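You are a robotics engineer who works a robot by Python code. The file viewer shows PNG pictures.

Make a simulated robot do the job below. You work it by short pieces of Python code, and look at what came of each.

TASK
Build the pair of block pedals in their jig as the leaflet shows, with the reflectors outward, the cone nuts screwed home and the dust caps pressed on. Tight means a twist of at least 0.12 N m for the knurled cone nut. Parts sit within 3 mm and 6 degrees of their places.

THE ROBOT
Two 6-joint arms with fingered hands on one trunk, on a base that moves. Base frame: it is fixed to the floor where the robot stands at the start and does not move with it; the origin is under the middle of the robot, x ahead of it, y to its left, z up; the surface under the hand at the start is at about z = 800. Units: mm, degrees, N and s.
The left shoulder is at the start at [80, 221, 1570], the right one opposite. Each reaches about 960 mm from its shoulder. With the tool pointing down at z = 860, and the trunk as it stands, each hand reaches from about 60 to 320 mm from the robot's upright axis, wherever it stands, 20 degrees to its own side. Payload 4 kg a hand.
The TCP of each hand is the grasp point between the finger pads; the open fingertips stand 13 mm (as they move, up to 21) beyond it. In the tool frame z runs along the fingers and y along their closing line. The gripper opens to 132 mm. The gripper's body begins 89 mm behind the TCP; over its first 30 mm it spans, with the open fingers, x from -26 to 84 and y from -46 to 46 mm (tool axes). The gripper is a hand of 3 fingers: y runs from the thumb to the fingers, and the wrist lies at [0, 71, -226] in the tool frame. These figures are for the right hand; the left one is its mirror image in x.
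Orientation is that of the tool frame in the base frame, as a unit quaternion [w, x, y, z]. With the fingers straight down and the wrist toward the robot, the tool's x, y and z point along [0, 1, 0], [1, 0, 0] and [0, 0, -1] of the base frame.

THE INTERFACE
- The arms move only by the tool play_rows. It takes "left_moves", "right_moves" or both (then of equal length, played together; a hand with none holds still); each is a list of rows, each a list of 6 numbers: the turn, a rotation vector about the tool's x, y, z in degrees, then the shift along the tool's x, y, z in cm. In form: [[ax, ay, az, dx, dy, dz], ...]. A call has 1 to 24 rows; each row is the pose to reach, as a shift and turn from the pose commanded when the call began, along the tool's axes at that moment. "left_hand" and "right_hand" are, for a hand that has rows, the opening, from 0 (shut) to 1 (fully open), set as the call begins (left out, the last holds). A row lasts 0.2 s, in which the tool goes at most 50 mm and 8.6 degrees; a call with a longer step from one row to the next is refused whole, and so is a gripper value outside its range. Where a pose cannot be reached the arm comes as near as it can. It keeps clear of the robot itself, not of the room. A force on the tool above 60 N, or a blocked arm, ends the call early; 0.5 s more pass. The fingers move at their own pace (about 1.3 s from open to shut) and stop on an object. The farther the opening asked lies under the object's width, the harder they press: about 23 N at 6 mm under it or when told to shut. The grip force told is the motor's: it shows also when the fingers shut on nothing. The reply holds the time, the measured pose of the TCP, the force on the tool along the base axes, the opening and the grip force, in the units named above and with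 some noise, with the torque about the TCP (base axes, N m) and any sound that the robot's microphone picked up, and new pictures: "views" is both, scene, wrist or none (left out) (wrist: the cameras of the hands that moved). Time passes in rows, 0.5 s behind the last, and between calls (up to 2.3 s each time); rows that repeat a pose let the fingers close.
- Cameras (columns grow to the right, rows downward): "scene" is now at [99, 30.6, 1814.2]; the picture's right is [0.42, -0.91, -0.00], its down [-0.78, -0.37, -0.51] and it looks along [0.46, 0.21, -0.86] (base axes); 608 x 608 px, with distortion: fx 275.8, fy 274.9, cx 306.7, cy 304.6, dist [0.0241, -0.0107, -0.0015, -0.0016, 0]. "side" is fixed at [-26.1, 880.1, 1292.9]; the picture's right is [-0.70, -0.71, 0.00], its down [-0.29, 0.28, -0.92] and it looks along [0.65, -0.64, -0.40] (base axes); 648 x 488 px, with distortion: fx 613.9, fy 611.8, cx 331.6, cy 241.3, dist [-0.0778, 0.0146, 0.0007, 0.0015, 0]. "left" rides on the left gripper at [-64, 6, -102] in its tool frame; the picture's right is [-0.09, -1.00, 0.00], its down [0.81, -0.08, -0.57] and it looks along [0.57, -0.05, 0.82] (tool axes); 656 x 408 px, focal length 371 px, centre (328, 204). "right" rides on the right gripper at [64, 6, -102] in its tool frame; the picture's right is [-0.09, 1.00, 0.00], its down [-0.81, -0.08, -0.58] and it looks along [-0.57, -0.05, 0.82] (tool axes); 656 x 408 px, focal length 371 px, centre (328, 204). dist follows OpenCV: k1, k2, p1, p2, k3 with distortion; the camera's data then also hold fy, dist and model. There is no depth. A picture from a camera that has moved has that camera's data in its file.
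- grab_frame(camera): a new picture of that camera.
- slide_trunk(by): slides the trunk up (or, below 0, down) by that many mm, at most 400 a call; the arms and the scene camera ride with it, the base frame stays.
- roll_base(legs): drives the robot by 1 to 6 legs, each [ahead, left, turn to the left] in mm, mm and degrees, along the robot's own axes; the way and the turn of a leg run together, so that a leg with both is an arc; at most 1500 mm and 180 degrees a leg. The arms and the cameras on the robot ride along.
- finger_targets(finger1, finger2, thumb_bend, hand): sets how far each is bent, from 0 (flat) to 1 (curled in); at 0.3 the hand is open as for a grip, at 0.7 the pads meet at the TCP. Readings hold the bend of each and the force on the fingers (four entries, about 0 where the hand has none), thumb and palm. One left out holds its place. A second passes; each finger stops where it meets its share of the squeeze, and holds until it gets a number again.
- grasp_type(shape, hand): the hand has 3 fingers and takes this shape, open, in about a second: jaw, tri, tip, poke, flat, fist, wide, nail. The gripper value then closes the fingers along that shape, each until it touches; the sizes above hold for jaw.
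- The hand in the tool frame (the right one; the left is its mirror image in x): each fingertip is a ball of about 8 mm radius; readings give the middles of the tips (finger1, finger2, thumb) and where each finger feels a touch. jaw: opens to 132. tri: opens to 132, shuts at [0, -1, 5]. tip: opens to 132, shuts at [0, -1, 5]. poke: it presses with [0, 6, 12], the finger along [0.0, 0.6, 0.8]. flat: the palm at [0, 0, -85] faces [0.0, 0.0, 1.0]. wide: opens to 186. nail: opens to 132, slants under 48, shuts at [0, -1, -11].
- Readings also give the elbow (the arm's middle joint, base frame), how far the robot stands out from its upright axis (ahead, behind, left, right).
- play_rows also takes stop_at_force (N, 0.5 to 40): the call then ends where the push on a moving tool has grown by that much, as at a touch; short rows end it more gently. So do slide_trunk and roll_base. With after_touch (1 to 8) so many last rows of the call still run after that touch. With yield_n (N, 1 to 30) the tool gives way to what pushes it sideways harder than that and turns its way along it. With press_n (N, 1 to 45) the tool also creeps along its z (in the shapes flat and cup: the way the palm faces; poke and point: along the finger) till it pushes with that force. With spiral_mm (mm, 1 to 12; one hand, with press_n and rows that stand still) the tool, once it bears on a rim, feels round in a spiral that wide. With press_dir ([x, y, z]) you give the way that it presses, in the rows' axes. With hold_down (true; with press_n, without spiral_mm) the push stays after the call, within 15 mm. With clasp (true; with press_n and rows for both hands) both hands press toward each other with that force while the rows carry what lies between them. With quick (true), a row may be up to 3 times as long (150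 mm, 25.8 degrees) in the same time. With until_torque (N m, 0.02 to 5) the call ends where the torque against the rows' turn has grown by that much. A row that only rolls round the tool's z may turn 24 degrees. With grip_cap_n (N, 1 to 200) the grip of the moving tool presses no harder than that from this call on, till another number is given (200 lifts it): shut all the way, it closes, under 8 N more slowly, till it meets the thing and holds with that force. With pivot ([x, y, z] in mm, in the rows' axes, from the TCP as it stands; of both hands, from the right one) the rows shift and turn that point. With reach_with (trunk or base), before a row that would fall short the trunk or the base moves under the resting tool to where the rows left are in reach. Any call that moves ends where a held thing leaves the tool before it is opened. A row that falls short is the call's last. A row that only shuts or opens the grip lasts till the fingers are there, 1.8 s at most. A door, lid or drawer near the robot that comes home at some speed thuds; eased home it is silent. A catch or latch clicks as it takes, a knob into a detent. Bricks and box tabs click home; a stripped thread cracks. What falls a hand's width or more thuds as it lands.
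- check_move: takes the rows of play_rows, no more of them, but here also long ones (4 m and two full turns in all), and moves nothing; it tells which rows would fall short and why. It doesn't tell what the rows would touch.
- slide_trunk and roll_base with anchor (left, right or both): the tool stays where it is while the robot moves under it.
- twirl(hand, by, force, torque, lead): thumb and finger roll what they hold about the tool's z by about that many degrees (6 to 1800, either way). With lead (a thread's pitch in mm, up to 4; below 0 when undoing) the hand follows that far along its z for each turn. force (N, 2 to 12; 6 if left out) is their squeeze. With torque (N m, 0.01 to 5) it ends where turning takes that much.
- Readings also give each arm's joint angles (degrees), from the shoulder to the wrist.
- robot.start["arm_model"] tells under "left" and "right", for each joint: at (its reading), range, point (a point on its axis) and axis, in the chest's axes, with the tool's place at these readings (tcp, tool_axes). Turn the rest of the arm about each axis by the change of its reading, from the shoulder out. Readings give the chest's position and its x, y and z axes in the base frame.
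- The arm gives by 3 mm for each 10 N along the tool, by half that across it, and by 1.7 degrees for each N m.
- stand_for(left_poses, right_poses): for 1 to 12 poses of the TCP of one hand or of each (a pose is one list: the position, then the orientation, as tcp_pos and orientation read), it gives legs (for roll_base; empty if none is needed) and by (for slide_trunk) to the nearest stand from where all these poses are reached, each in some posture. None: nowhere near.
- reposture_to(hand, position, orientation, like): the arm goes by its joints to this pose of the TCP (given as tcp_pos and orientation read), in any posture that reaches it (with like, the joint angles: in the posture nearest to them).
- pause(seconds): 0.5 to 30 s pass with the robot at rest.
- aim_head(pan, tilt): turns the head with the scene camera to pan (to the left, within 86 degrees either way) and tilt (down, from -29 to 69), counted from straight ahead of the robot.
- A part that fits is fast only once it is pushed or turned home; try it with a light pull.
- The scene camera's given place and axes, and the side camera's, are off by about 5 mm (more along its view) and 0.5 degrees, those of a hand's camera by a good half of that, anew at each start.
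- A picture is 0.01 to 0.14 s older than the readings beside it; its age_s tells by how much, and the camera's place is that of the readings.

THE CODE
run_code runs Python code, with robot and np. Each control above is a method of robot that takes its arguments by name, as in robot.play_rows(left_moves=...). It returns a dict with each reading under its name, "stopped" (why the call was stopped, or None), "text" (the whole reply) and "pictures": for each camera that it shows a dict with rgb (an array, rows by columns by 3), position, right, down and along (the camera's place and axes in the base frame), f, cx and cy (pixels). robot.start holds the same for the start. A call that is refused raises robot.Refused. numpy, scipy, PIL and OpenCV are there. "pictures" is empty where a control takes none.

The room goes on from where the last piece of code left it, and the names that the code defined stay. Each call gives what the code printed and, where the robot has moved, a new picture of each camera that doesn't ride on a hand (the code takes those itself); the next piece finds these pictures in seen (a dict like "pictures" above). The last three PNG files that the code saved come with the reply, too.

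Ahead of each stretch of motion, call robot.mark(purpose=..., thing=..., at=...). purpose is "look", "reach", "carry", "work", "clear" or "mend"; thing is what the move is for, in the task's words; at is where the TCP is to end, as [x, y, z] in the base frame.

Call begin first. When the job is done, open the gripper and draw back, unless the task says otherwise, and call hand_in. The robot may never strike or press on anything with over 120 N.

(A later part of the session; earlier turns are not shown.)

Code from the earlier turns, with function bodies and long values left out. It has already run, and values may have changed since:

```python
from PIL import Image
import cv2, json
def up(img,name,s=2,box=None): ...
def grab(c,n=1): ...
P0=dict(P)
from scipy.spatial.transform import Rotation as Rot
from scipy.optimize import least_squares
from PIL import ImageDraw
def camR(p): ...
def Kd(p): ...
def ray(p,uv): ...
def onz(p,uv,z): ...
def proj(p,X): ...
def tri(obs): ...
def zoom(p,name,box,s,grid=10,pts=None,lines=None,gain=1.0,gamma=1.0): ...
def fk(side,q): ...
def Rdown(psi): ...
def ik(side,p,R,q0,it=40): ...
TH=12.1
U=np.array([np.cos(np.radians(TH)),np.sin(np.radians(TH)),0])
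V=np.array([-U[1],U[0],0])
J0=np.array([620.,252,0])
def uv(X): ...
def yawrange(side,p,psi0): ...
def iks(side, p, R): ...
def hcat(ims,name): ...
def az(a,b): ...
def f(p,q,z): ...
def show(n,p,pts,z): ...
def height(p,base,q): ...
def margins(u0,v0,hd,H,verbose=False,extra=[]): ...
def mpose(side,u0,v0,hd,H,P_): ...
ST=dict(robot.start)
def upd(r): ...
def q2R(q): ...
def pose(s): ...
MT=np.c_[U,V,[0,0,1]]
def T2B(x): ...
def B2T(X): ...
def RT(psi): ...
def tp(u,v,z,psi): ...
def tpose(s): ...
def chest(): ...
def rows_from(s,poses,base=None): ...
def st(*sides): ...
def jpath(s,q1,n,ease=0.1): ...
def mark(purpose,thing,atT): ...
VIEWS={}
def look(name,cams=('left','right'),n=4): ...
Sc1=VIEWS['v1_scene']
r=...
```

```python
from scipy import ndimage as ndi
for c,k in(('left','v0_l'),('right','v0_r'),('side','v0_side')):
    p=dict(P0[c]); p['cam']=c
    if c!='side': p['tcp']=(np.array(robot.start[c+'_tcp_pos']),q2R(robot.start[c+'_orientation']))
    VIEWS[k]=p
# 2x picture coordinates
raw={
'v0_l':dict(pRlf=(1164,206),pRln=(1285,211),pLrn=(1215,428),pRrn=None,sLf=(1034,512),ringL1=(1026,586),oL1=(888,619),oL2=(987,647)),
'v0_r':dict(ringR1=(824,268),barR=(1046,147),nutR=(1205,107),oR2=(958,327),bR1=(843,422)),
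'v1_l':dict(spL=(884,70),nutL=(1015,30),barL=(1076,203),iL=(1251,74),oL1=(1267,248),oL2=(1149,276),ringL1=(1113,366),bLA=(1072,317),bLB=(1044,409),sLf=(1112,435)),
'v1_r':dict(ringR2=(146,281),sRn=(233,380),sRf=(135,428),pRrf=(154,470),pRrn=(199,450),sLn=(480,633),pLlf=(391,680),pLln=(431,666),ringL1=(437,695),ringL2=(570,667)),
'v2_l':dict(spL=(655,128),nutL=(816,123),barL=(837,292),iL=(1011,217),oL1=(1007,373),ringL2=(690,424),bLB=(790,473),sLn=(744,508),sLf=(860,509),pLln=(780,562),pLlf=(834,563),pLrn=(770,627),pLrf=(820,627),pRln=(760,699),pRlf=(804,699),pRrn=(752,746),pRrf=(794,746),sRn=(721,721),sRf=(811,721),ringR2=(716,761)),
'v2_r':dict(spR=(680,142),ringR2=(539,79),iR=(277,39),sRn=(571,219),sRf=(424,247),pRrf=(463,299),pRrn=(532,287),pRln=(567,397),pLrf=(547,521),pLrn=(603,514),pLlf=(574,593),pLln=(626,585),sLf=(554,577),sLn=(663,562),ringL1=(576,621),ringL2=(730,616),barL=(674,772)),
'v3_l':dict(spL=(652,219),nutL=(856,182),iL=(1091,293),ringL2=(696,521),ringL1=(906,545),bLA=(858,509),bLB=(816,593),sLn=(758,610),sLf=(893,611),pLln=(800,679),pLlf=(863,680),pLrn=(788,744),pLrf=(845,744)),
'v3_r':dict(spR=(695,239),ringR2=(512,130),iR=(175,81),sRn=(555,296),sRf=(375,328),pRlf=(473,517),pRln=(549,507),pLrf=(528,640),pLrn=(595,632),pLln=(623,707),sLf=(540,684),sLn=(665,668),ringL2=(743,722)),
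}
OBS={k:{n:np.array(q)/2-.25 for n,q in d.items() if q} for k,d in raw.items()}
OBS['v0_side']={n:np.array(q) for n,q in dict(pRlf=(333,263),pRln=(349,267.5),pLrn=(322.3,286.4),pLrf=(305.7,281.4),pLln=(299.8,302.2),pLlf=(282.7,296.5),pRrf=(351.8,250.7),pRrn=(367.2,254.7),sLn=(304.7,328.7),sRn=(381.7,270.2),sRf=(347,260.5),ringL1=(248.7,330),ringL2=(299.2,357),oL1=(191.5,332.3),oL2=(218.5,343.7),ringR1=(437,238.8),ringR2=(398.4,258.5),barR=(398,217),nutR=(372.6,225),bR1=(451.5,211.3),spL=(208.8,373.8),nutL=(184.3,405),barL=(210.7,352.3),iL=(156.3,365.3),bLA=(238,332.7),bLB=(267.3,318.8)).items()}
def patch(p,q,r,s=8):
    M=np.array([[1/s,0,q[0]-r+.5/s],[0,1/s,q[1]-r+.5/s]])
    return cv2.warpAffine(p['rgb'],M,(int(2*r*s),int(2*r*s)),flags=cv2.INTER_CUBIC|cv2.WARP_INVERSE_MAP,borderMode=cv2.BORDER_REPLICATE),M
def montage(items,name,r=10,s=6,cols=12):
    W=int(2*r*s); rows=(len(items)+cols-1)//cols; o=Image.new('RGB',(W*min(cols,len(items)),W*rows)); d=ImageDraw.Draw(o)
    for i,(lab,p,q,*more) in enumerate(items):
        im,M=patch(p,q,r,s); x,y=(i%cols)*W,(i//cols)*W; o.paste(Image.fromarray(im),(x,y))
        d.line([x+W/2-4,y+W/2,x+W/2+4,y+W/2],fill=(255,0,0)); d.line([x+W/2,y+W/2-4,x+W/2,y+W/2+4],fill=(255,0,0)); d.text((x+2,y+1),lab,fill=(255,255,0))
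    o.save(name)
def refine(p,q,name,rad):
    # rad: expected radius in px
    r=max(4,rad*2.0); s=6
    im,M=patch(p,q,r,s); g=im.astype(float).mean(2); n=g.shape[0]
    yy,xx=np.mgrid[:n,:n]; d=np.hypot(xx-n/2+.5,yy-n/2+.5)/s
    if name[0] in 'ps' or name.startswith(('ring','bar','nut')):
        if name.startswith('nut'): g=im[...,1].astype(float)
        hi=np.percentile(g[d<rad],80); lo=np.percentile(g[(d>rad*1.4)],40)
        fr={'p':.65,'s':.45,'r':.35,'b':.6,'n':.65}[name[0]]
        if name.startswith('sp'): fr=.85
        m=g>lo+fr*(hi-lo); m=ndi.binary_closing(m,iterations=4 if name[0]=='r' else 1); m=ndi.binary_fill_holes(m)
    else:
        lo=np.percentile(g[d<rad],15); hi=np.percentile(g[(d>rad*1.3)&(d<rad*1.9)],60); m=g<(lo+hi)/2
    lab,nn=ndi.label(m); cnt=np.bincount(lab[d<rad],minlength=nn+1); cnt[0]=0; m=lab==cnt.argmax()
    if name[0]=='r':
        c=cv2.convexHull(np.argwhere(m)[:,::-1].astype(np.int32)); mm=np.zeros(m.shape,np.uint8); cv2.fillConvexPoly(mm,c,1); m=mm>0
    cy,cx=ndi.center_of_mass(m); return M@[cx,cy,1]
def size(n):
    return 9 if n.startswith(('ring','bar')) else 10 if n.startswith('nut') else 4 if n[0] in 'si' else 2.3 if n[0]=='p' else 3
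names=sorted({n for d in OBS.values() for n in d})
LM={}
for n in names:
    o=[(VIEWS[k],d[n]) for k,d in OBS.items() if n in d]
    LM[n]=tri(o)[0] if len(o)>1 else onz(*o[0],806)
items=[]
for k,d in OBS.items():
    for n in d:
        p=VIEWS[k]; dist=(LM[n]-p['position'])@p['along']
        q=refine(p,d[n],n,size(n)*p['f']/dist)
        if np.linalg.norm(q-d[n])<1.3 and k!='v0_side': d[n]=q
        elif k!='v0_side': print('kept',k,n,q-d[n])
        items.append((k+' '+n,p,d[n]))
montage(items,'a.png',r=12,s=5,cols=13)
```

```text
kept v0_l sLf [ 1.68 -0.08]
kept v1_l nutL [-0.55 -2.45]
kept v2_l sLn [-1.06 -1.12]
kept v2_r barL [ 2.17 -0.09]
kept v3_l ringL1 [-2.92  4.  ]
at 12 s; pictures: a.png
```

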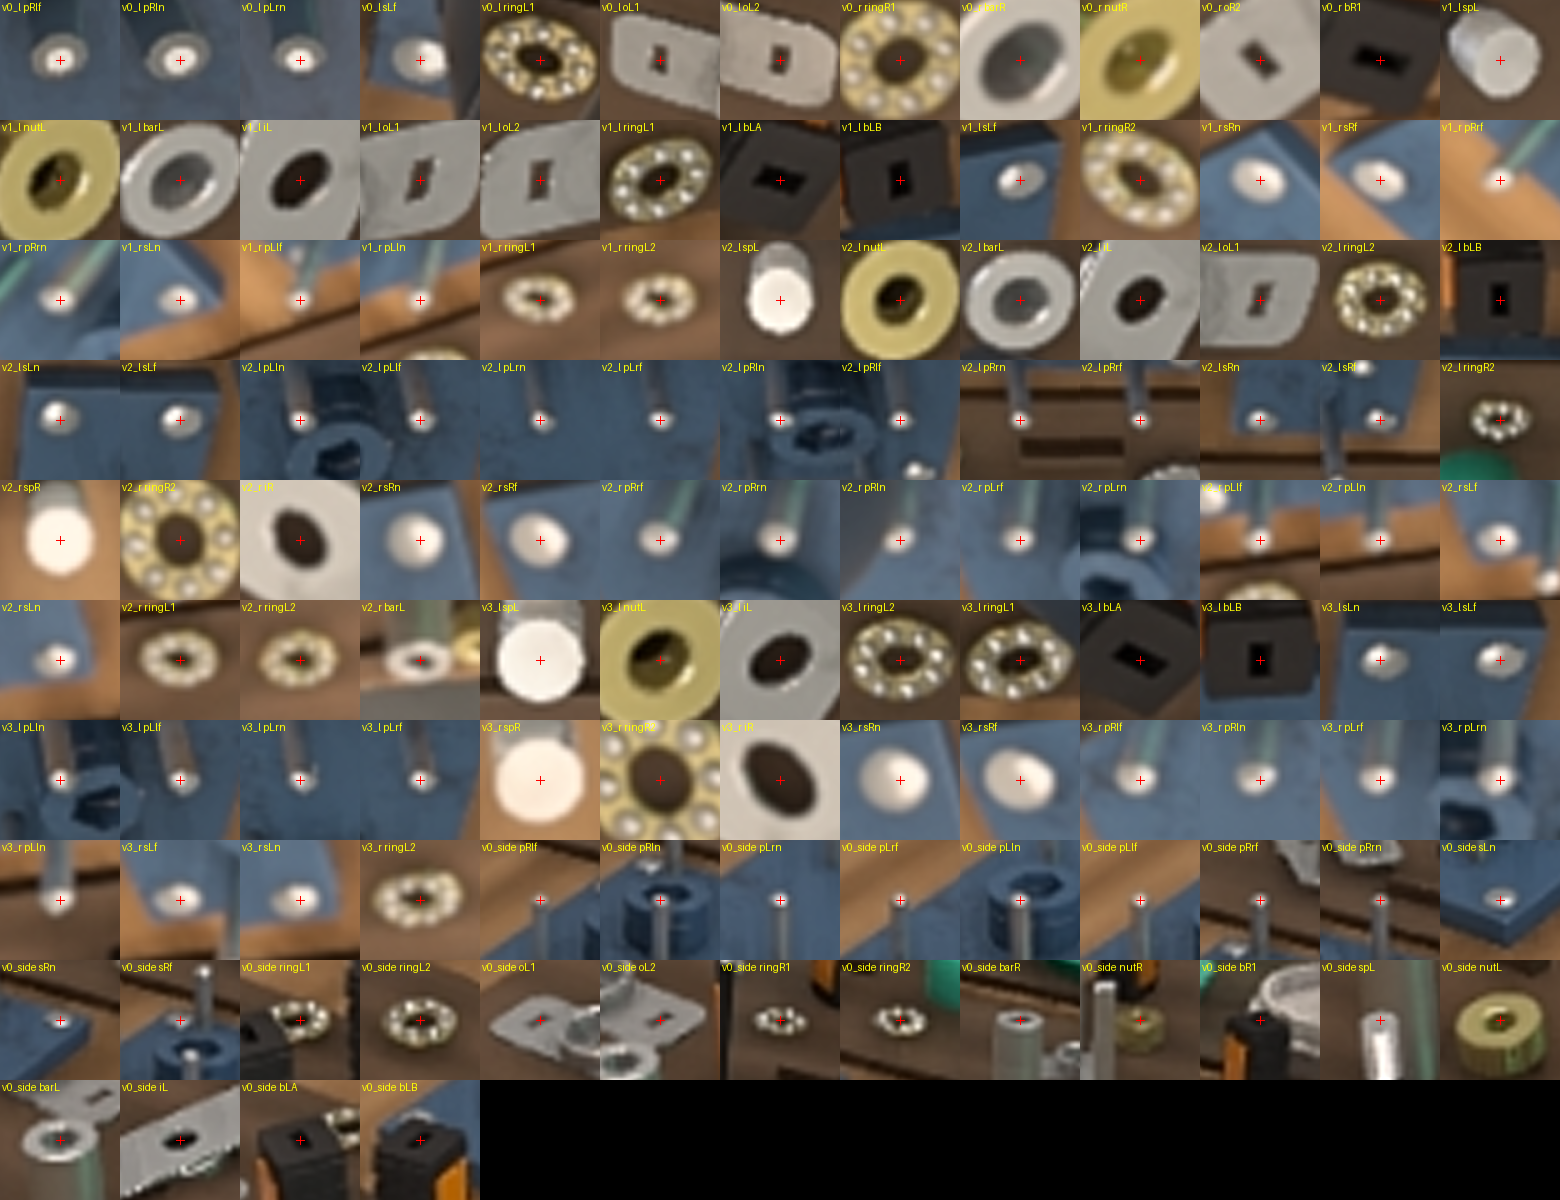

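```python
def refine_screw(p,q,rad):
    r=max(4,rad*1.7); s=6
    im,M=patch(p,q,r,s); im=im.astype(float); g=im[...,0]; n=g.shape[0]
    yy,xx=np.mgrid[:n,:n]; d=np.hypot(xx-n/2+.5,yy-n/2+.5)/s
    lo=np.median(g[(d>rad*1.25)&(d<rad*1.6)]); hi=np.percentile(g[d<rad*.9],25)
    m=(g>lo+max(12,.45*(hi-lo)))&(d<rad*1.45)
    lab,nn=ndi.label(m); cnt=np.bincount(lab[d<rad],minlength=nn+1); cnt[0]=0; m=ndi.binary_fill_holes(lab==cnt.argmax())
    cy,cx=ndi.center_of_mass(m); return M@[cx,cy,1]
items=[]
for k,d in OBS.items():
    for n in d:
        if n[0]=='s' and n[1]!='p' and k!='v0_side':
            p=VIEWS[k]; dist=(LM[n]-p['position'])@p['along']
            if (k,n)==('v0_l','sLf'): d[n]=np.array([516.6,255.6])
            else: d[n]=refine_screw(p,np.array(raw[k][n])/2-.25,4.2*p['f']/dist)
            items.append((k+' '+n,p,d[n]))
montage(items,'a.png',r=12,s=5,cols=10)
NOM={}
for c,k in(('left','l'),('right','r')):
    Rs=[camR(VIEWS[f'v{i}_{k}'])@VIEWS[f'v{i}_{k}']['tcp'][1] for i in range(4)]
    NOM[c]=(np.array([64*(1 if k=='r' else -1),6,-102.]),Rot.from_matrix(Rs).mean().as_matrix())
def rv(w): return cv2.Rodrigues(np.array(w,float))[0]
def mkcam(p,mount,dv,mode):
    # mount: 6 (deg, mm) ; dv: per-view 6 (deg,mm)
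    q=dict(p); c=p['cam']
    if c in NOM:
        t0,R0=NOM[c]
        Rt=camR(p).T@R0
        if mode=='tcp': t=p['tcp'][0]
        else: t=p['position']-Rt@t0
        Rt=rv(np.radians(dv[:3]))@Rt; t=t+dv[3:]
        Rc=rv(np.radians(mount[:3]))@R0@Rt.T; pos=t+Rt@(t0+mount[3:6])
        q['tool']=(t,Rt)
    else:
        Rc=rv(np.radians(mount[:3]))@camR(p); pos=p['position']+mount[3:6]
    q['position']=pos; q['right'],q['down'],q['along']=Rc
    return q
def BA(mode,sv=1.0,sr=0.08,keys=None,verbose=True):
    keys=keys or list(OBS); 
    names=[n for n in sorted({n for k in keys for n in OBS[k]}) if sum(n in OBS[k] for k in keys)>1]
    cams=['left','right','side']; hv=[k for k in keys if VIEWS[k]['cam'] in NOM]
    x0=np.r_[np.zeros(18+6*len(hv)),np.concatenate([LM[n] for n in names])]
    def unpack(x):
        m={c:x[6*i:6*i+6] for i,c in enumerate(cams)}; dv={k:x[18+6*i:24+6*i] for i,k in enumerate(hv)}
        X=x[18+6*len(hv):].reshape(-1,3); return m,dv,dict(zip(names,X))
    def res(x,split=False):
        m,dv,X=unpack(x); out=[]; sp={}
        for k in keys:
            p=VIEWS[k]; q=mkcam(p,m[p['cam']],dv.get(k,np.zeros(6)),mode); ns=[n for n in OBS[k] if n in X]
            e=proj(q,np.array([X[n] for n in ns]))-np.array([OBS[k][n] for n in ns]); sp[k]=dict(zip(ns,e)); out.append(e.ravel()/0.35)
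        if split: return sp
        for c in cams: out.append(m[c]/([.35]*3+[3]*3 if c!='side' else [.6]*3+[6]*3))
        for k in hv: out.append(dv[k]/([sr]*3+[sv]*3))
        return np.concatenate(out)
    s=least_squares(res,x0,loss='soft_l1',f_scale=2.0,x_scale='jac')
    m,dv,X=unpack(s.x); sp=res(s.x,True)
    if verbose:
        print(mode,sv,'cost',s.cost,'rms',np.sqrt(np.mean([e**2 for d in sp.values() for e in d.values()])))
        for c in cams: print(' ',c,m[c])
        for k in hv: print('  ',k,dv[k])
    return m,dv,X,sp
for mode in('tcp','cam'):
    for sv in(1.0,0.2): out=BA(mode,sv)
```

```text
tcp 1.0 cost 23.253116543077102 rms 0.13313729926444468
  left [ 0.2   0.17  0.36 -2.71  1.59 -3.56]
  right [-0.16  0.3  -0.29 -0.19 -0.86  3.25]
  side [-0.09  0.15 -0.15 -1.    4.42 -2.73]
   v0_l [-0.01 -0.02 -0.06  0.12 -0.42 -0.07]
   v0_r [ 0.01  0.01  0.    0.09  0.23 -0.65]
   v1_l [-0.    0.02 -0.    0.41 -0.64  0.16]
   v1_r [-0.01  0.01 -0.   -0.29 -0.42 -0.09]
   v2_l [-0.   -0.01  0.02  0.29 -0.53  0.51]
   v2_r [ 0.   -0.01  0.01  0.39  0.27 -0.22]
   v3_l [-0.03 -0.02  0.04 -1.02  0.93 -0.19]
   v3_r [ 0.01  0.01 -0.03 -0.06  0.5   0.64]
tcp 0.2 cost 37.56393981266375 rms 0.15909042246558036
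  left [ 0.4   0.09  0.08 -4.28  1.61 -1.25]
  right [-0.25  0.41 -0.33 -1.04 -0.37  3.03]
  side [-0.31 -0.03 -0.22  0.08  7.79 -6.49]
   v0_l [-0.02 -0.04 -0.14  0.02 -0.01 -0.01]
   v0_r [ 0.01  0.01 -0.    0.    0.01 -0.02]
   v1_l [-0.   -0.01 -0.01  0.12 -0.07  0.02]
   v1_r [-0.04  0.07  0.01 -0.08 -0.08 -0.02]
   v2_l [-0.08 -0.06  0.04  0.16 -0.32  0.08]
   v2_r [-0.02 -0.04 -0.01  0.1   0.04 -0.08]
   v3_l [-0.02  0.02  0.05 -0.36  0.42 -0.08]
   v3_r [ 0.07 -0.01 -0.03 -0.04  0.07  0.12]
cam 1.0 cost 23.755532636593713 rms 0.13307550078744215
  left [ 0.18  0.09  0.41 -2.    1.79 -4.29]
  right [-0.1   0.23 -0.2  -0.95 -0.96  3.72]
  side [-0.07  0.23 -0.12 -0.43  1.23 -3.39]
   v0_l [ 0.   -0.02 -0.05  0.13 -0.18 -0.03]
   v0_r [ 0.    0.01 -0.   -0.06  0.07 -0.45]
   v1_l [-0.01  0.01 -0.01  0.71 -0.93  0.78]
   v1_r [ 0.02 -0.    0.03 -0.21  0.83  0.4 ]
   v2_l [ 0.02  0.02  0.02 -0.33  0.41 -0.54]
   v2_r [ 0.   -0.   -0.   -0.37 -0.43  0.39]
   v3_l [-0.04 -0.03  0.04 -0.67  0.26  0.28]
   v3_r [-0.03  0.01 -0.04  0.87 -0.08 -0.74]
cam 0.2 cost 40.6403459658333 rms 0.16445720542712583
  left [ 0.22  0.08  0.16 -2.95  1.48 -2.87]
  right [ 0.04  0.19 -0.31 -0.93 -1.36  5.71]
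  side [-0.16  0.11 -0.29  0.48  3.28 -5.82]
   v0_l [ 0.01 -0.03 -0.06  0.03  0.03 -0.01]
   v0_r [-0.    0.02 -0.01 -0.02 -0.01 -0.02]
   v1_l [-0.06 -0.08 -0.03  0.22 -0.24  0.11]
   v1_r [ 0.1  -0.04  0.13  0.    0.16  0.05]
   v2_l [ 0.07  0.08  0.05 -0.07  0.15 -0.11]
   v2_r [-0.01  0.07 -0.03 -0.25 -0.25  0.11]
   v3_l [-0.06 -0.01  0.04 -0.17  0.05  0.03]
   v3_r [-0.1  -0.03 -0.09  0.29  0.06 -0.18]
at 12 s; pictures: a.png
```

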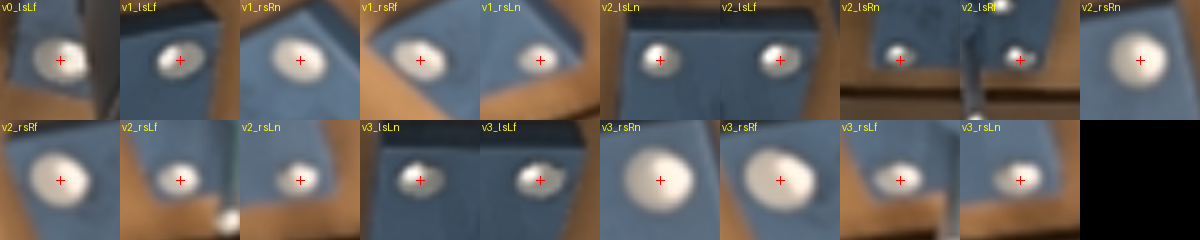

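```python
def mkcam(p,mount,dv,mode='avg'):
    q=dict(p); c=p['cam']
    if c in NOM:
        t0,R0=NOM[c]
        Rt=camR(p).T@R0
        w={'tcp':1,'cam':0,'avg':.5}[mode]
        t=w*p['tcp'][0]+(1-w)*(p['position']-Rt@t0)
        Rt=rv(np.radians(dv[:3]))@Rt; t=t+dv[3:]
        Rc=rv(np.radians(mount[:3]))@R0@Rt.T; pos=t+Rt@(t0+mount[3:6])
        q['tool']=(t,Rt)
    else:
        Rc=rv(np.radians(mount[:3]))@camR(p); pos=p['position']+mount[3:6]
    q['position']=pos; q['right'],q['down'],q['along']=Rc
    return q
BA('avg',0.2)
MOUNT,DV,X,sp=BA('avg',0.6,0.05)
for n in X: LM[n]=X[n]; print(n,B2T(X[n]))
def cam(k): 
    p=VIEWS[k]; return mkcam(p,MOUNT.get(p['cam'],np.zeros(6)),DV.get(k,np.zeros(6)))
def sphere_outline(q,Xc,r):
    d=Xc-q['position']; D=np.linalg.norm(d); d/=D; a=np.cross(d,[0.3,0.1,1]); a/=np.linalg.norm(a); b=np.cross(d,a)
    t=np.linspace(0,2*np.pi,40); return proj(q,Xc-d*r*r/D+r*np.sqrt(1-r*r/D/D)*(np.cos(t)[:,None]*a+np.sin(t)[:,None]*b))
ims=[]
for k,s in(('v3_l','left'),('v3_r','right')):
    q=cam(k); t,R=q['tool']
    ims.append(zoom(q,None,(230,95,450,250),3.6,grid=0,gamma=0.6,lines=[sphere_outline(q,t+R@np.array(x),8) for x in ST[s+'_fingertips']]))
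hcat(ims,'a.png')
```

```text
avg 0.2 cost 29.73331834793905 rms 0.15066395820760872
  left [ 0.33  0.08  0.12 -3.62  1.6  -2.19]
  right [-0.11  0.29 -0.32 -1.03 -0.89  4.13]
  side [-0.24  0.04 -0.25  0.39  5.52 -6.07]
   v0_l [-0.01 -0.03 -0.1   0.03  0.01 -0.01]
   v0_r [ 0.    0.01 -0.   -0.01 -0.   -0.02]
   v1_l [-0.03 -0.05 -0.02  0.18 -0.15  0.07]
   v1_r [ 0.03  0.01  0.07 -0.04  0.04  0.02]
   v2_l [-0.    0.01  0.04  0.04 -0.07 -0.01]
   v2_r [-0.02  0.02 -0.02 -0.07 -0.1   0.02]
   v3_l [-0.04  0.    0.05 -0.26  0.21 -0.02]
   v3_r [-0.01 -0.02 -0.06  0.11  0.07 -0.03]
avg 0.6 cost 24.60935794391925 rms 0.13802863363981535
  left [ 0.2   0.13  0.34 -2.58  1.62 -3.76]
  right [-0.09  0.28 -0.26 -0.72 -0.76  3.9 ]
  side [-0.09  0.16 -0.17 -0.5   3.33 -3.53]
   v0_l [-0.   -0.01 -0.03  0.08 -0.11 -0.01]
   v0_r [ 0.    0.   -0.    0.    0.06 -0.24]
   v1_l [-0.01  0.   -0.01  0.48 -0.69  0.3 ]
   v1_r [ 0.    0.    0.02 -0.27  0.16  0.1 ]
   v2_l [ 0.01  0.01  0.02  0.03 -0.06 -0.13]
   v2_r [ 0.   -0.   -0.   -0.03 -0.14  0.06]
   v3_l [-0.02 -0.01  0.02 -0.71  0.56  0.03]
   v3_r [-0.    0.   -0.03  0.36  0.15 -0.05]
bLA [ -8.39 241.78 851.67]
bLB [-18.04 192.02 851.54]
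bR1 [ -64.23 -331.84  853.77]
barL [ -9.48 295.35 850.74]
barR [  12.2  -248.38  852.41]
iL [ 78.48 314.12 806.93]
iR [  65.88 -203.08  809.83]
nutL [-20.63 357.93 813.47]
nutR [  79.95 -267.2   814.29]
oL1 [102.78 225.03 804.41]
oL2 [ 48.95 224.47 804.06]
pLlf [ 19.25 109.62 837.39]
pLln [-12.86 109.5  837.34]
pLrf [ 19.5   49.69 837.55]
pLrn [-12.6   49.86 837.54]
pRlf [ 19.82 -30.13 837.72]
pRln [-12.26 -30.22 837.86]
pRrf [ 20.06 -90.33 837.89]
pRrn [-11.92 -90.49 837.98]
ringL1 [ 36.73 173.74 804.89]
ringL2 [-68.62 188.38 804.94]
ringR1 [ -55.41 -290.17  806.72]
ringR2 [ -33.06 -168.41  805.69]
sLf [ 39.57 125.55 806.56]
sLn [-32.78 125.52 806.55]
sRf [  40.27 -106.7   807.26]
sRn [ -32.06 -107.05  807.55]
spL [-90.02 376.76 898.37]
spR [ -88.52 -157.8   899.83]
at 12 s; pictures: a.png
```

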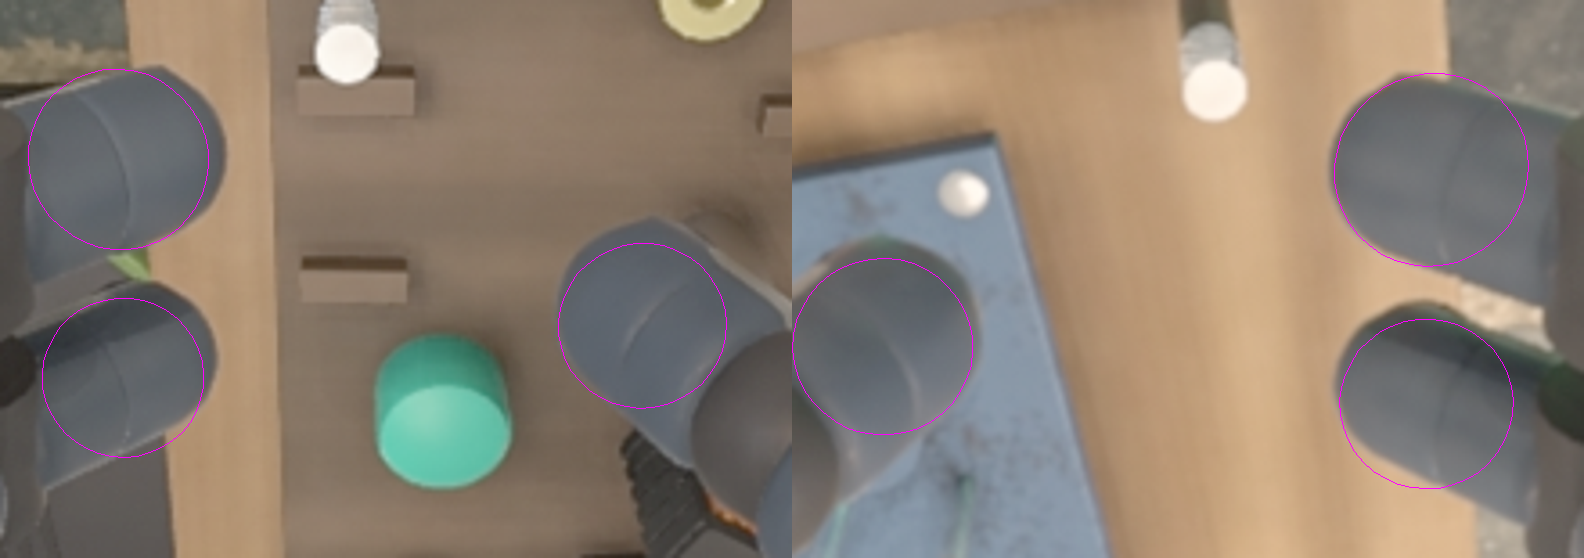

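```python
GROUPS=[['pLlf','pLln','pLrf','pLrn','pRlf','pRln','pRrf','pRrn'],['sLf','sLn','sRf','sRn'],['ringL1','ringL2','ringR1','ringR2'],['spL','spR'],['barL','barR'],['nutL','nutR'],['bLA','bLB','bR1'],['iL','iR'],['oL1','oL2']]
JIG={}
for s_,v0 in(('L',70),('R',-70)):
    for a,dv_ in(('l',30),('r',-30)):
        for b,du in(('f',16),('n',-16)): JIG['p'+s_+a+b]=(du,v0+dv_)
for s_,v0 in(('L',116),('R',-116)):
    for b,du in(('f',36),('n',-36)): JIG['s'+s_+b]=(du,v0)
EXTRA=[]
def BA(sv=0.6,sr=0.05,keys=None,verbose=True):
    keys=keys or list(OBS); 
    names=[n for n in sorted({n for k in keys for n in OBS[k]}) if sum(n in OBS[k] for k in keys)>1]
    cams=['left','right','side']; hv=[k for k in keys if VIEWS[k]['cam'] in NOM]
    x0=np.r_[np.concatenate([MOUNT[c] for c in cams]),np.zeros(6*len(hv)),np.concatenate([LM[n] for n in names])]
    def unpack(x):
        m={c:x[6*i:6*i+6] for i,c in enumerate(cams)}; dv={k:x[18+6*i:24+6*i] for i,k in enumerate(hv)}
        X=x[18+6*len(hv):].reshape(-1,3); return m,dv,dict(zip(names,X))
    def res(x,split=False):
        m,dv,X=unpack(x); out=[]; sp={}
        for k in keys:
            p=VIEWS[k]; q=mkcam(p,m[p['cam']],dv.get(k,np.zeros(6))); ns=[n for n in OBS[k] if n in X]
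            e=proj(q,np.array([X[n] for n in ns]))-np.array([OBS[k][n] for n in ns]); sp[k]=dict(zip(ns,e)); out.append(e.ravel()/0.25)
        if split: return sp
        for c in cams: out.append(m[c]/([.35]*3+[3]*3 if c!='side' else [.6]*3+[6]*3))
        for k in hv: out.append(dv[k]/([sr]*3+[sv]*3))
        for g in GROUPS:
            z=np.array([X[n][2] for n in g if n in X]); out.append((z-z.mean())/0.15)
        ns=[n for n in JIG if n in X]; A=np.array([X[n][:2] for n in ns]); B=np.array([JIG[n] for n in ns],float)
        out.append((np.linalg.norm(A-A.mean(0),axis=1)-np.linalg.norm(B-B.mean(0),axis=1))/0.2)
        for fx in EXTRA: out.append(fx(m,dv,X))
        return np.concatenate(out)
    s=least_squares(res,x0,loss='soft_l1',f_scale=2.0,x_scale='jac')
    m,dv,X=unpack(s.x); sp=res(s.x,True)
    if verbose:
        print('cost',s.cost,'rms',np.sqrt(np.mean([e**2 for d in sp.values() for e in d.values()])))
        for c in cams: print(' ',c,m[c])
        for k in hv: print('  ',k,dv[k])
    return m,dv,X,sp
def setframe():
    global J0,TH,U,V,MT
    ns=list(JIG); A=np.array([LM[n][:2] for n in ns]); B=np.array([JIG[n] for n in ns],float)
    Ac=A-A.mean(0); TH=np.degrees(np.arctan2((B[:,0]*Ac[:,1]-B[:,1]*Ac[:,0]).sum(),(B*Ac).sum()))
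    J0=np.r_[A.mean(0),0]; U=np.array([np.cos(np.radians(TH)),np.sin(np.radians(TH)),0]); V=np.array([-U[1],U[0],0]); MT=np.c_[U,V,[0,0,1]]
    print('frame',J0,TH)
MOUNT,DV,X,sp=BA(); LM.update(X); setframe()
for n in X: print(n,B2T(X[n]))
def around(k,xT,r,s,**kw):
    q=cam(k); c=proj(q,T2B(xT)); return zoom(q,None,(c[0]-r,c[1]-r,c[0]+r,c[1]+r),s,**kw)
sL=B2T(LM['spL']); sR=B2T(LM['spR'])
hcat([around(k,(sL[0],sL[1],812),r,380/(2*r),grid=5,gamma=.7) for k,r in(('v1_l',20),('v2_r',12),('v1_r',12),('v3_l',24))],'a.png')
hcat([around(k,(sR[0],sR[1],812),r,380/(2*r),grid=5,gamma=.7) for k,r in(('v1_r',22),('v2_l',12),('v1_l',12),('v3_r',24))],'b.png')
hcat([around(k,(0,v,824),r,380/(2*r),grid=5,gamma=.7) for k,r,v in(('v2_l',16,70),('v3_l',18,70),('v2_r',16,70),('v0_l',32,-70))],'c.png')
```

```text
cost 45.93357652240861 rms 0.1436216826625026
  left [ 0.09  0.14  0.29 -2.26  1.56 -4.18]
  right [ 0.09  0.31 -0.31 -0.54 -0.29  5.49]
  side [-0.04  0.16 -0.32 -0.17  2.79 -3.39]
   v0_l [ 0.02 -0.01 -0.03  0.09 -0.22  0.15]
   v0_r [ 0.01  0.01  0.   -0.03  0.17 -0.42]
   v1_l [ 0.    0.01 -0.01  0.52 -0.73  0.2 ]
   v1_r [ 0.    0.01  0.02 -0.31  0.18  0.07]
   v2_l [ 0.03  0.01  0.01  0.08 -0.21 -0.14]
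   v2_r [ 0.   -0.01  0.   -0.04 -0.23  0.13]
   v3_l [-0.03 -0.02  0.03 -0.7   0.64 -0.01]
   v3_r [ 0.01  0.01 -0.03  0.35  0.33  0.03]
frame [621.28 262.41   0.  ] 12.237878785789714
bLA [-11.21 231.94 851.72]
bLB [-21.11 182.43 851.71]
bR1 [ -68.34 -342.73  851.73]
barL [-12.21 285.63 851.08]
barR [   8.21 -258.78  851.09]
iL [ 75.68 304.26 807.55]
iR [  62.14 -212.41  807.56]
nutL [-23.04 348.19 813.62]
nutR [  75.46 -277.64  813.58]
oL1 [100.05 214.84 804.31]
oL2 [ 46.13 214.52 804.22]
pLlf [ 15.9   99.97 837.36]
pLln [-16.17  99.92 837.3 ]
pLrf [ 15.97  39.99 837.35]
pLrn [-16.1   40.17 837.35]
pRlf [ 16.   -39.89 837.35]
pRln [-16.13 -39.83 837.41]
pRrf [ 15.99 -99.93 837.36]
pRrn [-15.95 -99.96 837.38]
ringL1 [ 33.69 163.97 804.99]
ringL2 [-71.6  179.02 805.02]
ringR1 [ -59.45 -300.76  805.  ]
ringR2 [ -37.33 -177.58  805.  ]
sLf [ 36.34 115.83 806.59]
sLn [-36.   116.03 806.58]
sRf [  36.15 -116.14  806.65]
sRn [ -36.   -116.16  806.67]
spL [-92.45 367.12 898.66]
spR [ -92.67 -166.99  898.66]
at 12 s; pictures: a.png, b.png, c.png
```

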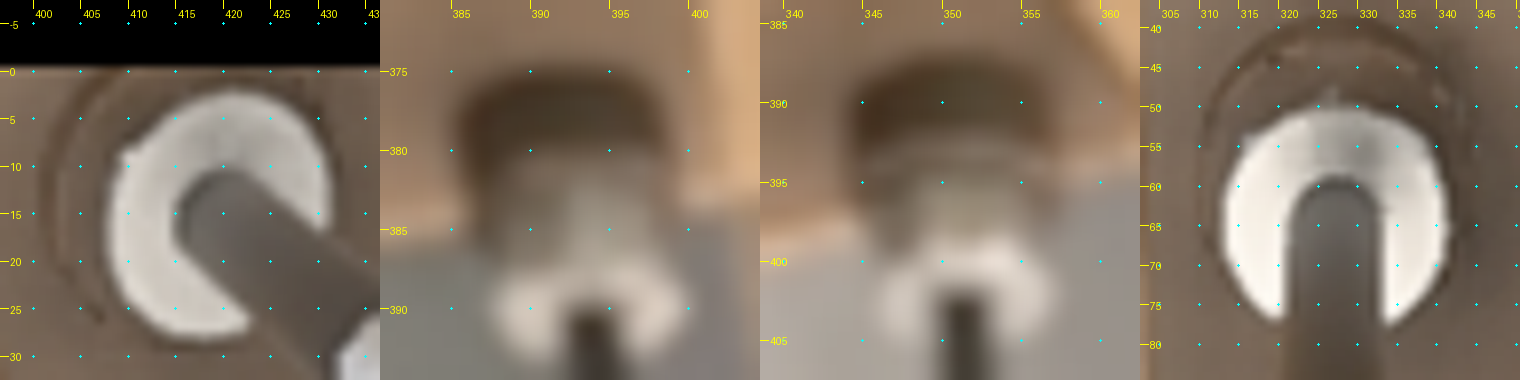

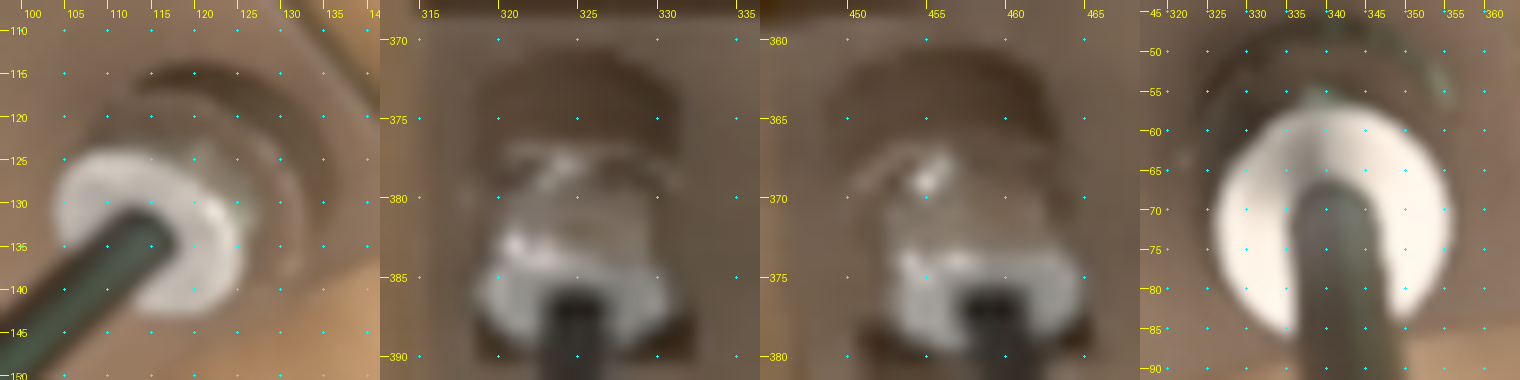

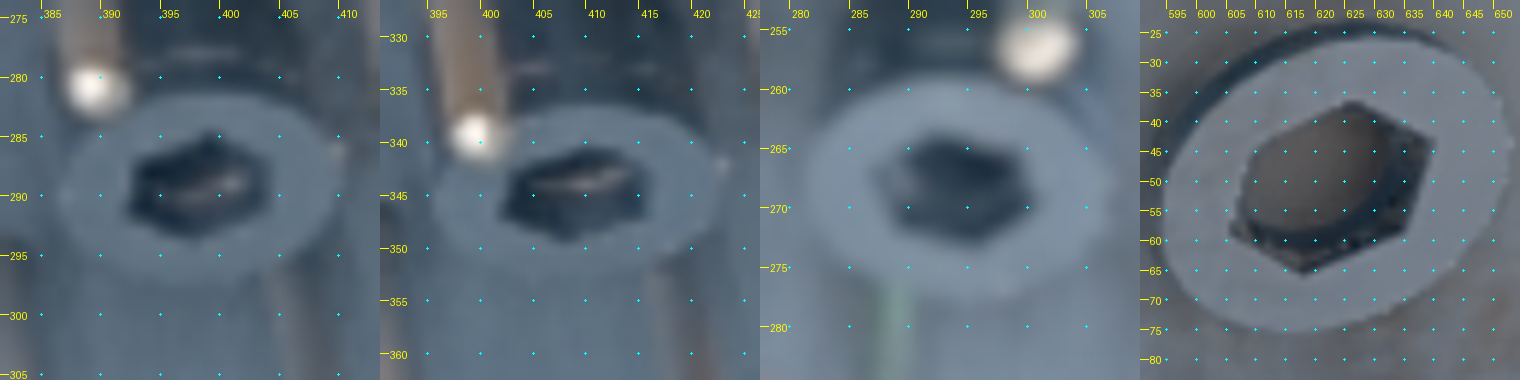

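```python
def circ(c,r,z,n=48):
    t=np.linspace(0,2*np.pi,n+1); return np.array([T2B([c[0]+r*np.cos(a),c[1]+r*np.sin(a),z]) for a in t])
def hexa(c,r,z,a0):
    return np.array([T2B([c[0]+r*np.cos(np.radians(a0+60*i)),c[1]+r*np.sin(np.radians(a0+60*i)),z]) for i in range(7)])
def onT(k,q,z): return B2T(onz(cam(k),q,z))
for k,q in(('v3_l',(327,48.5)),('v3_l',(316,53.8)),('v1_l',(409.5,8.7)),('v0_side',(217.3,440.7)),('v0_side',(209.3,439.5)),('v0_side',(222,437.5))):
    print(k,[np.round(az(sL,onT(k,q,z)),1) for z in(808,810,812)])
for k,q in(('v3_r',(338.5,54.3)),('v1_r',(121,123.5)),('v1_r',(127,131)),('v0_side',(421.5,265.3)),('v0_side',(426.3,265.3))):
    print(k,[np.round(az(sR,onT(k,q,z)),1) for z in(808,810,812)])
print([np.round(az((0,-70),onT('v0_l',q,z)),1) for z in (824,) for q in [(626.5,36.5),(640.3,43.5),(635.5,58),(618,65.8),(605.8,58.5),(609.5,44.3)]])
def spmodel(k,c,a0,zf=819.5,zb=810):
    q=cam(k); Ls=[proj(q,circ(c,9,zf)),proj(q,hexa(c,8.1,zb,a0))]
    for a,b in zip(hexa(c,8.1,zb,a0),hexa(c,8.1,zb+6,a0)): 
        if (q['position']-a)[:2]@(a-T2B([*c[:2],0]))[:2]>0: Ls.append(proj(q,np.array([a,b])))
    return Ls
hcat([around(k,(sL[0],sL[1],812),r,380/(2*r),grid=0,gamma=.7,lines=spmodel(k,sL,30)) for k,r in(('v1_l',20),('v2_r',12),('v0_side',16),('v3_l',24))],'a.png')
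hcat([around(k,(sR[0],sR[1],812),r,380/(2*r),grid=0,gamma=.7,lines=spmodel(k,sR,30)) for k,r in(('v1_r',22),('v2_l',12),('v0_side',12),('v3_r',24))],'b.png')
hcat([around(k,(0,v,824),r,380/(2*r),grid=0,gamma=.7,lines=[proj(cam(k),hexa((0,v),8.66,824,30)),proj(cam(k),circ((0,v),15,824))]) for k,r,v in(('v2_l',16,70),('v0_side',14,70),('v2_r',16,70),('v0_l',32,-70))],'c.png')
```

```text
v3_l [array([92.2,  6.9]), array([92. ,  7.3]), array([91.7,  7.8])]
v3_l [array([155.5,   8.3]), array([152.4,   8.5]), array([149.4,   8.6])]
v1_l [array([138.3,   6.3]), array([137.7,   6.8]), array([137.2,   7.2])]
v0_side [array([163.3,   2.4]), array([150.7,   4.6]), array([146.2,   6.9])]
v0_side [array([33.2,  7.9]), array([50.3,  7.6]), array([67.1,  8. ])]
v0_side [array([-117.,    7.]), array([-136.4,    6.7]), array([-155.1,    7.2])]
v3_r [array([-90.5,   7.4]), array([-90.6,   7.9]), array([-90.8,   8.4])]
v1_r [array([-123.4,    4.1]), array([-135.1,    5.2]), array([-142.5,    6.4])]
v1_r [array([111.4,   5.2]), array([126. ,   5.6]), array([137.8,   6.4])]
v0_side [array([-24.1,   4.5]), array([38.8,  3.1]), array([83. ,  5.8])]
v0_side [array([-115.7,    7.2]), array([-150.9,    5.5]), array([170.1,   6.6])]
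Traceback (most recent call last):
  File "code24", line 11, in <module>
    print([np.round(az((0,-70),onT('v0_l',q,z)),1) for z in (824,) for q in [(626.5,36.5),(640.3,43.5),(635.5,58),(618,65.8),(605.8,58.5),(609.5,44.3)]])
                    ~~^^^^^^^^^^^^^^^^^^^^^^^^^
  File "code9", line 2, in az
    def az(a,b): d=np.array(b)-a; return np.degrees(np.arctan2(d[1],d[0])), np.hypot(d[0],d[1])
                   ~~~~~~~~~~~^~
ValueError: operands could not be broadcast together with shapes (3,) (2,)
at 12 s; pictures: none, as the robot has not moved
```

```python
def az(a,b): d=np.array(b)[:2]-np.array(a)[:2]; return np.degrees(np.arctan2(d[1],d[0])), np.hypot(d[0],d[1])
print([np.round(az((0,-70),onT('v0_l',q,z)),1) for z in (824,) for q in [(626.5,36.5),(640.3,43.5),(635.5,58),(618,65.8),(605.8,58.5),(609.5,44.3)]])
def spmodel(k,c,a0,zf=821,zb=812):
    q=cam(k); Ls=[proj(q,circ(c,9,zf)),proj(q,hexa(c,8.1,zb,a0))]
    for a,b in zip(hexa(c,8.1,zb,a0),hexa(c,8.1,zb+6,a0)): 
        if (q['position']-a)[:2]@(a-T2B([*c[:2],0]))[:2]>0: Ls.append(proj(q,np.array([a,b])))
    return Ls
hcat([around(k,(sL[0],sL[1],812),r,380/(2*r),grid=0,gamma=.7,lines=spmodel(k,sL,30)) for k,r in(('v1_l',20),('v2_r',12),('v0_side',16),('v3_l',24))],'a.png')
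hcat([around(k,(sR[0],sR[1],812),r,380/(2*r),grid=0,gamma=.7,lines=spmodel(k,sR,30)) for k,r in(('v1_r',22),('v2_l',12),('v0_side',12),('v3_r',24))],'b.png')
hcat([around(k,(0,v,824),r,380/(2*r),grid=0,gamma=.7,lines=[proj(cam(k),hexa((0,v),8.66,824,30)),proj(cam(k),circ((0,v),15,824))]) for k,r,v in(('v2_l',16,70),('v0_side',14,70),('v2_r',16,70),('v0_l',32,-70))],'c.png')
```

```text
[array([-88.4,   9.2]), array([-147.8,    9.1]), array([153.9,   8.3]), array([86.9,  8.4]), array([25.2,  8.9]), array([-31.2,   9.4])]
at 12 s; pictures: a.png, b.png, c.png
```

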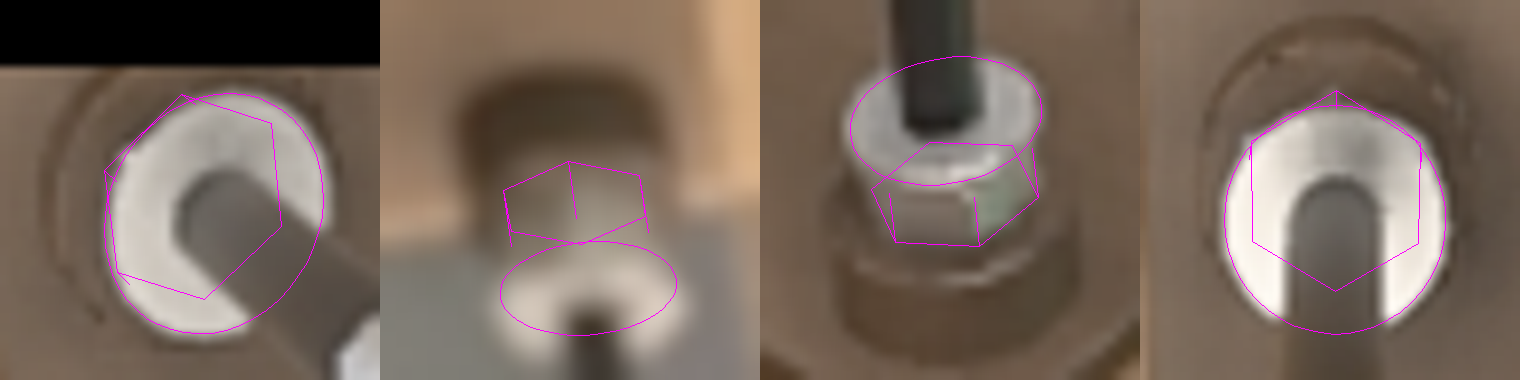

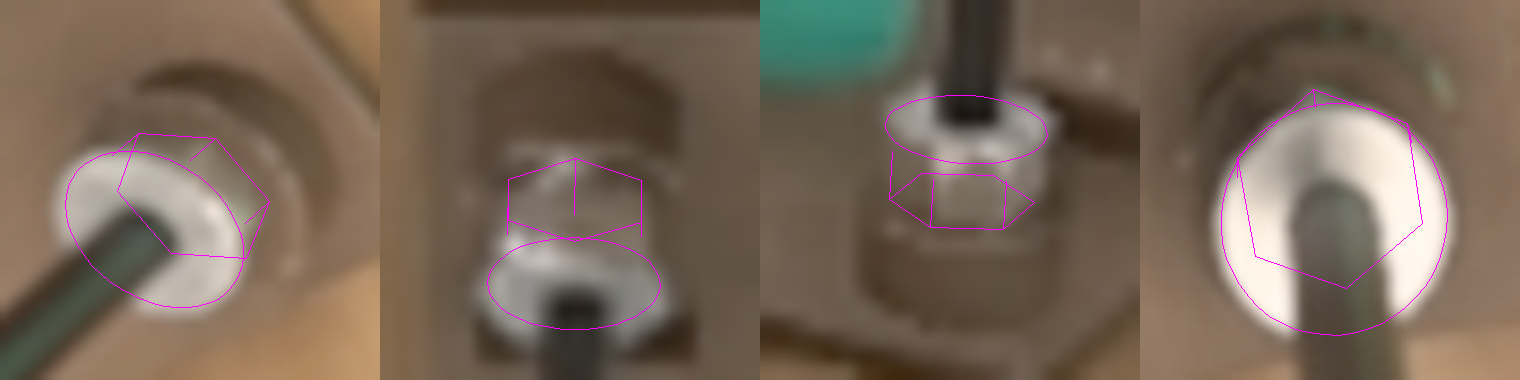

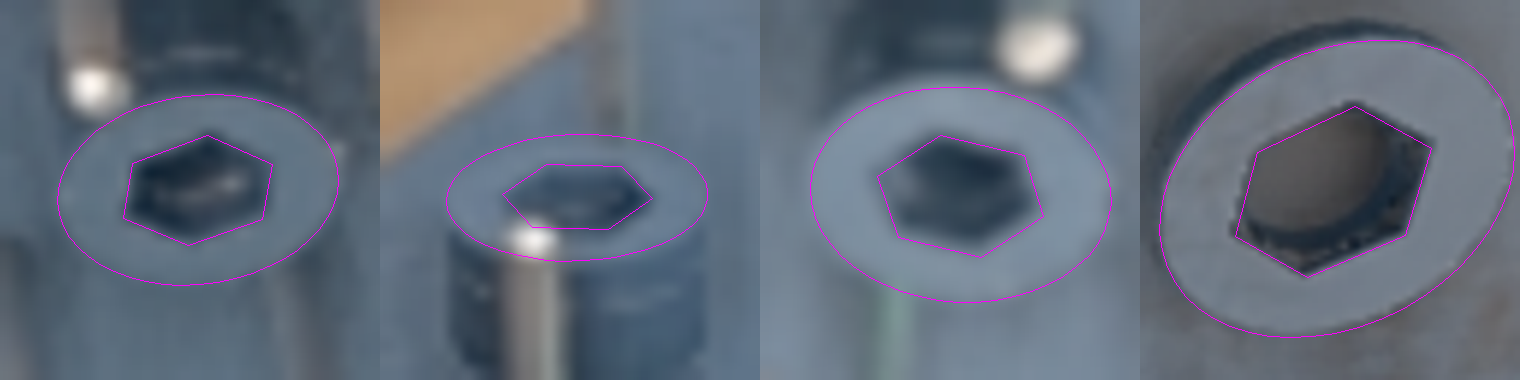

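```python
TIPS={'v0_l':[[-12,74.2,4.9],[12,74.2,4.9],[0,-75.1,4.3]],'v0_r':[[12,73.9,5.0],[-12,73.9,5.0],[0,-75.1,4.2]],'v3_l':[[-12,24.15,4.8],[12,24.15,4.8],[0,-26,4.2]],'v3_r':[[12,23.9,5.0],[-12,23.9,5.0],[0,-25.5,4.0]]}
for nm,ks in(('a.png',('v0_l','v0_r')),('b.png',('v3_l','v3_r'))):
    rows=[]
    for k in ks:
        q=cam(k); t,R=q['tool']; ims=[]
        for x in TIPS[k]:
            c=proj(q,t+R@np.array(x)); ims.append(zoom(q,None,(c[0]-42,c[1]-42,c[0]+42,c[1]+42),6,grid=10,gamma=0.6,lines=[sphere_outline(q,t+R@np.array(x),8)]))
        rows.append(hcat(ims,'t.png'))
    o=Image.new('RGB',(rows[0].width,sum(r.height for r in rows))); o.paste(rows[0],(0,0)); o.paste(rows[1],(0,rows[0].height)); o.save(nm)
import os; os.remove('t.png')
```

```text
at 12 s; pictures: a.png, b.png
```

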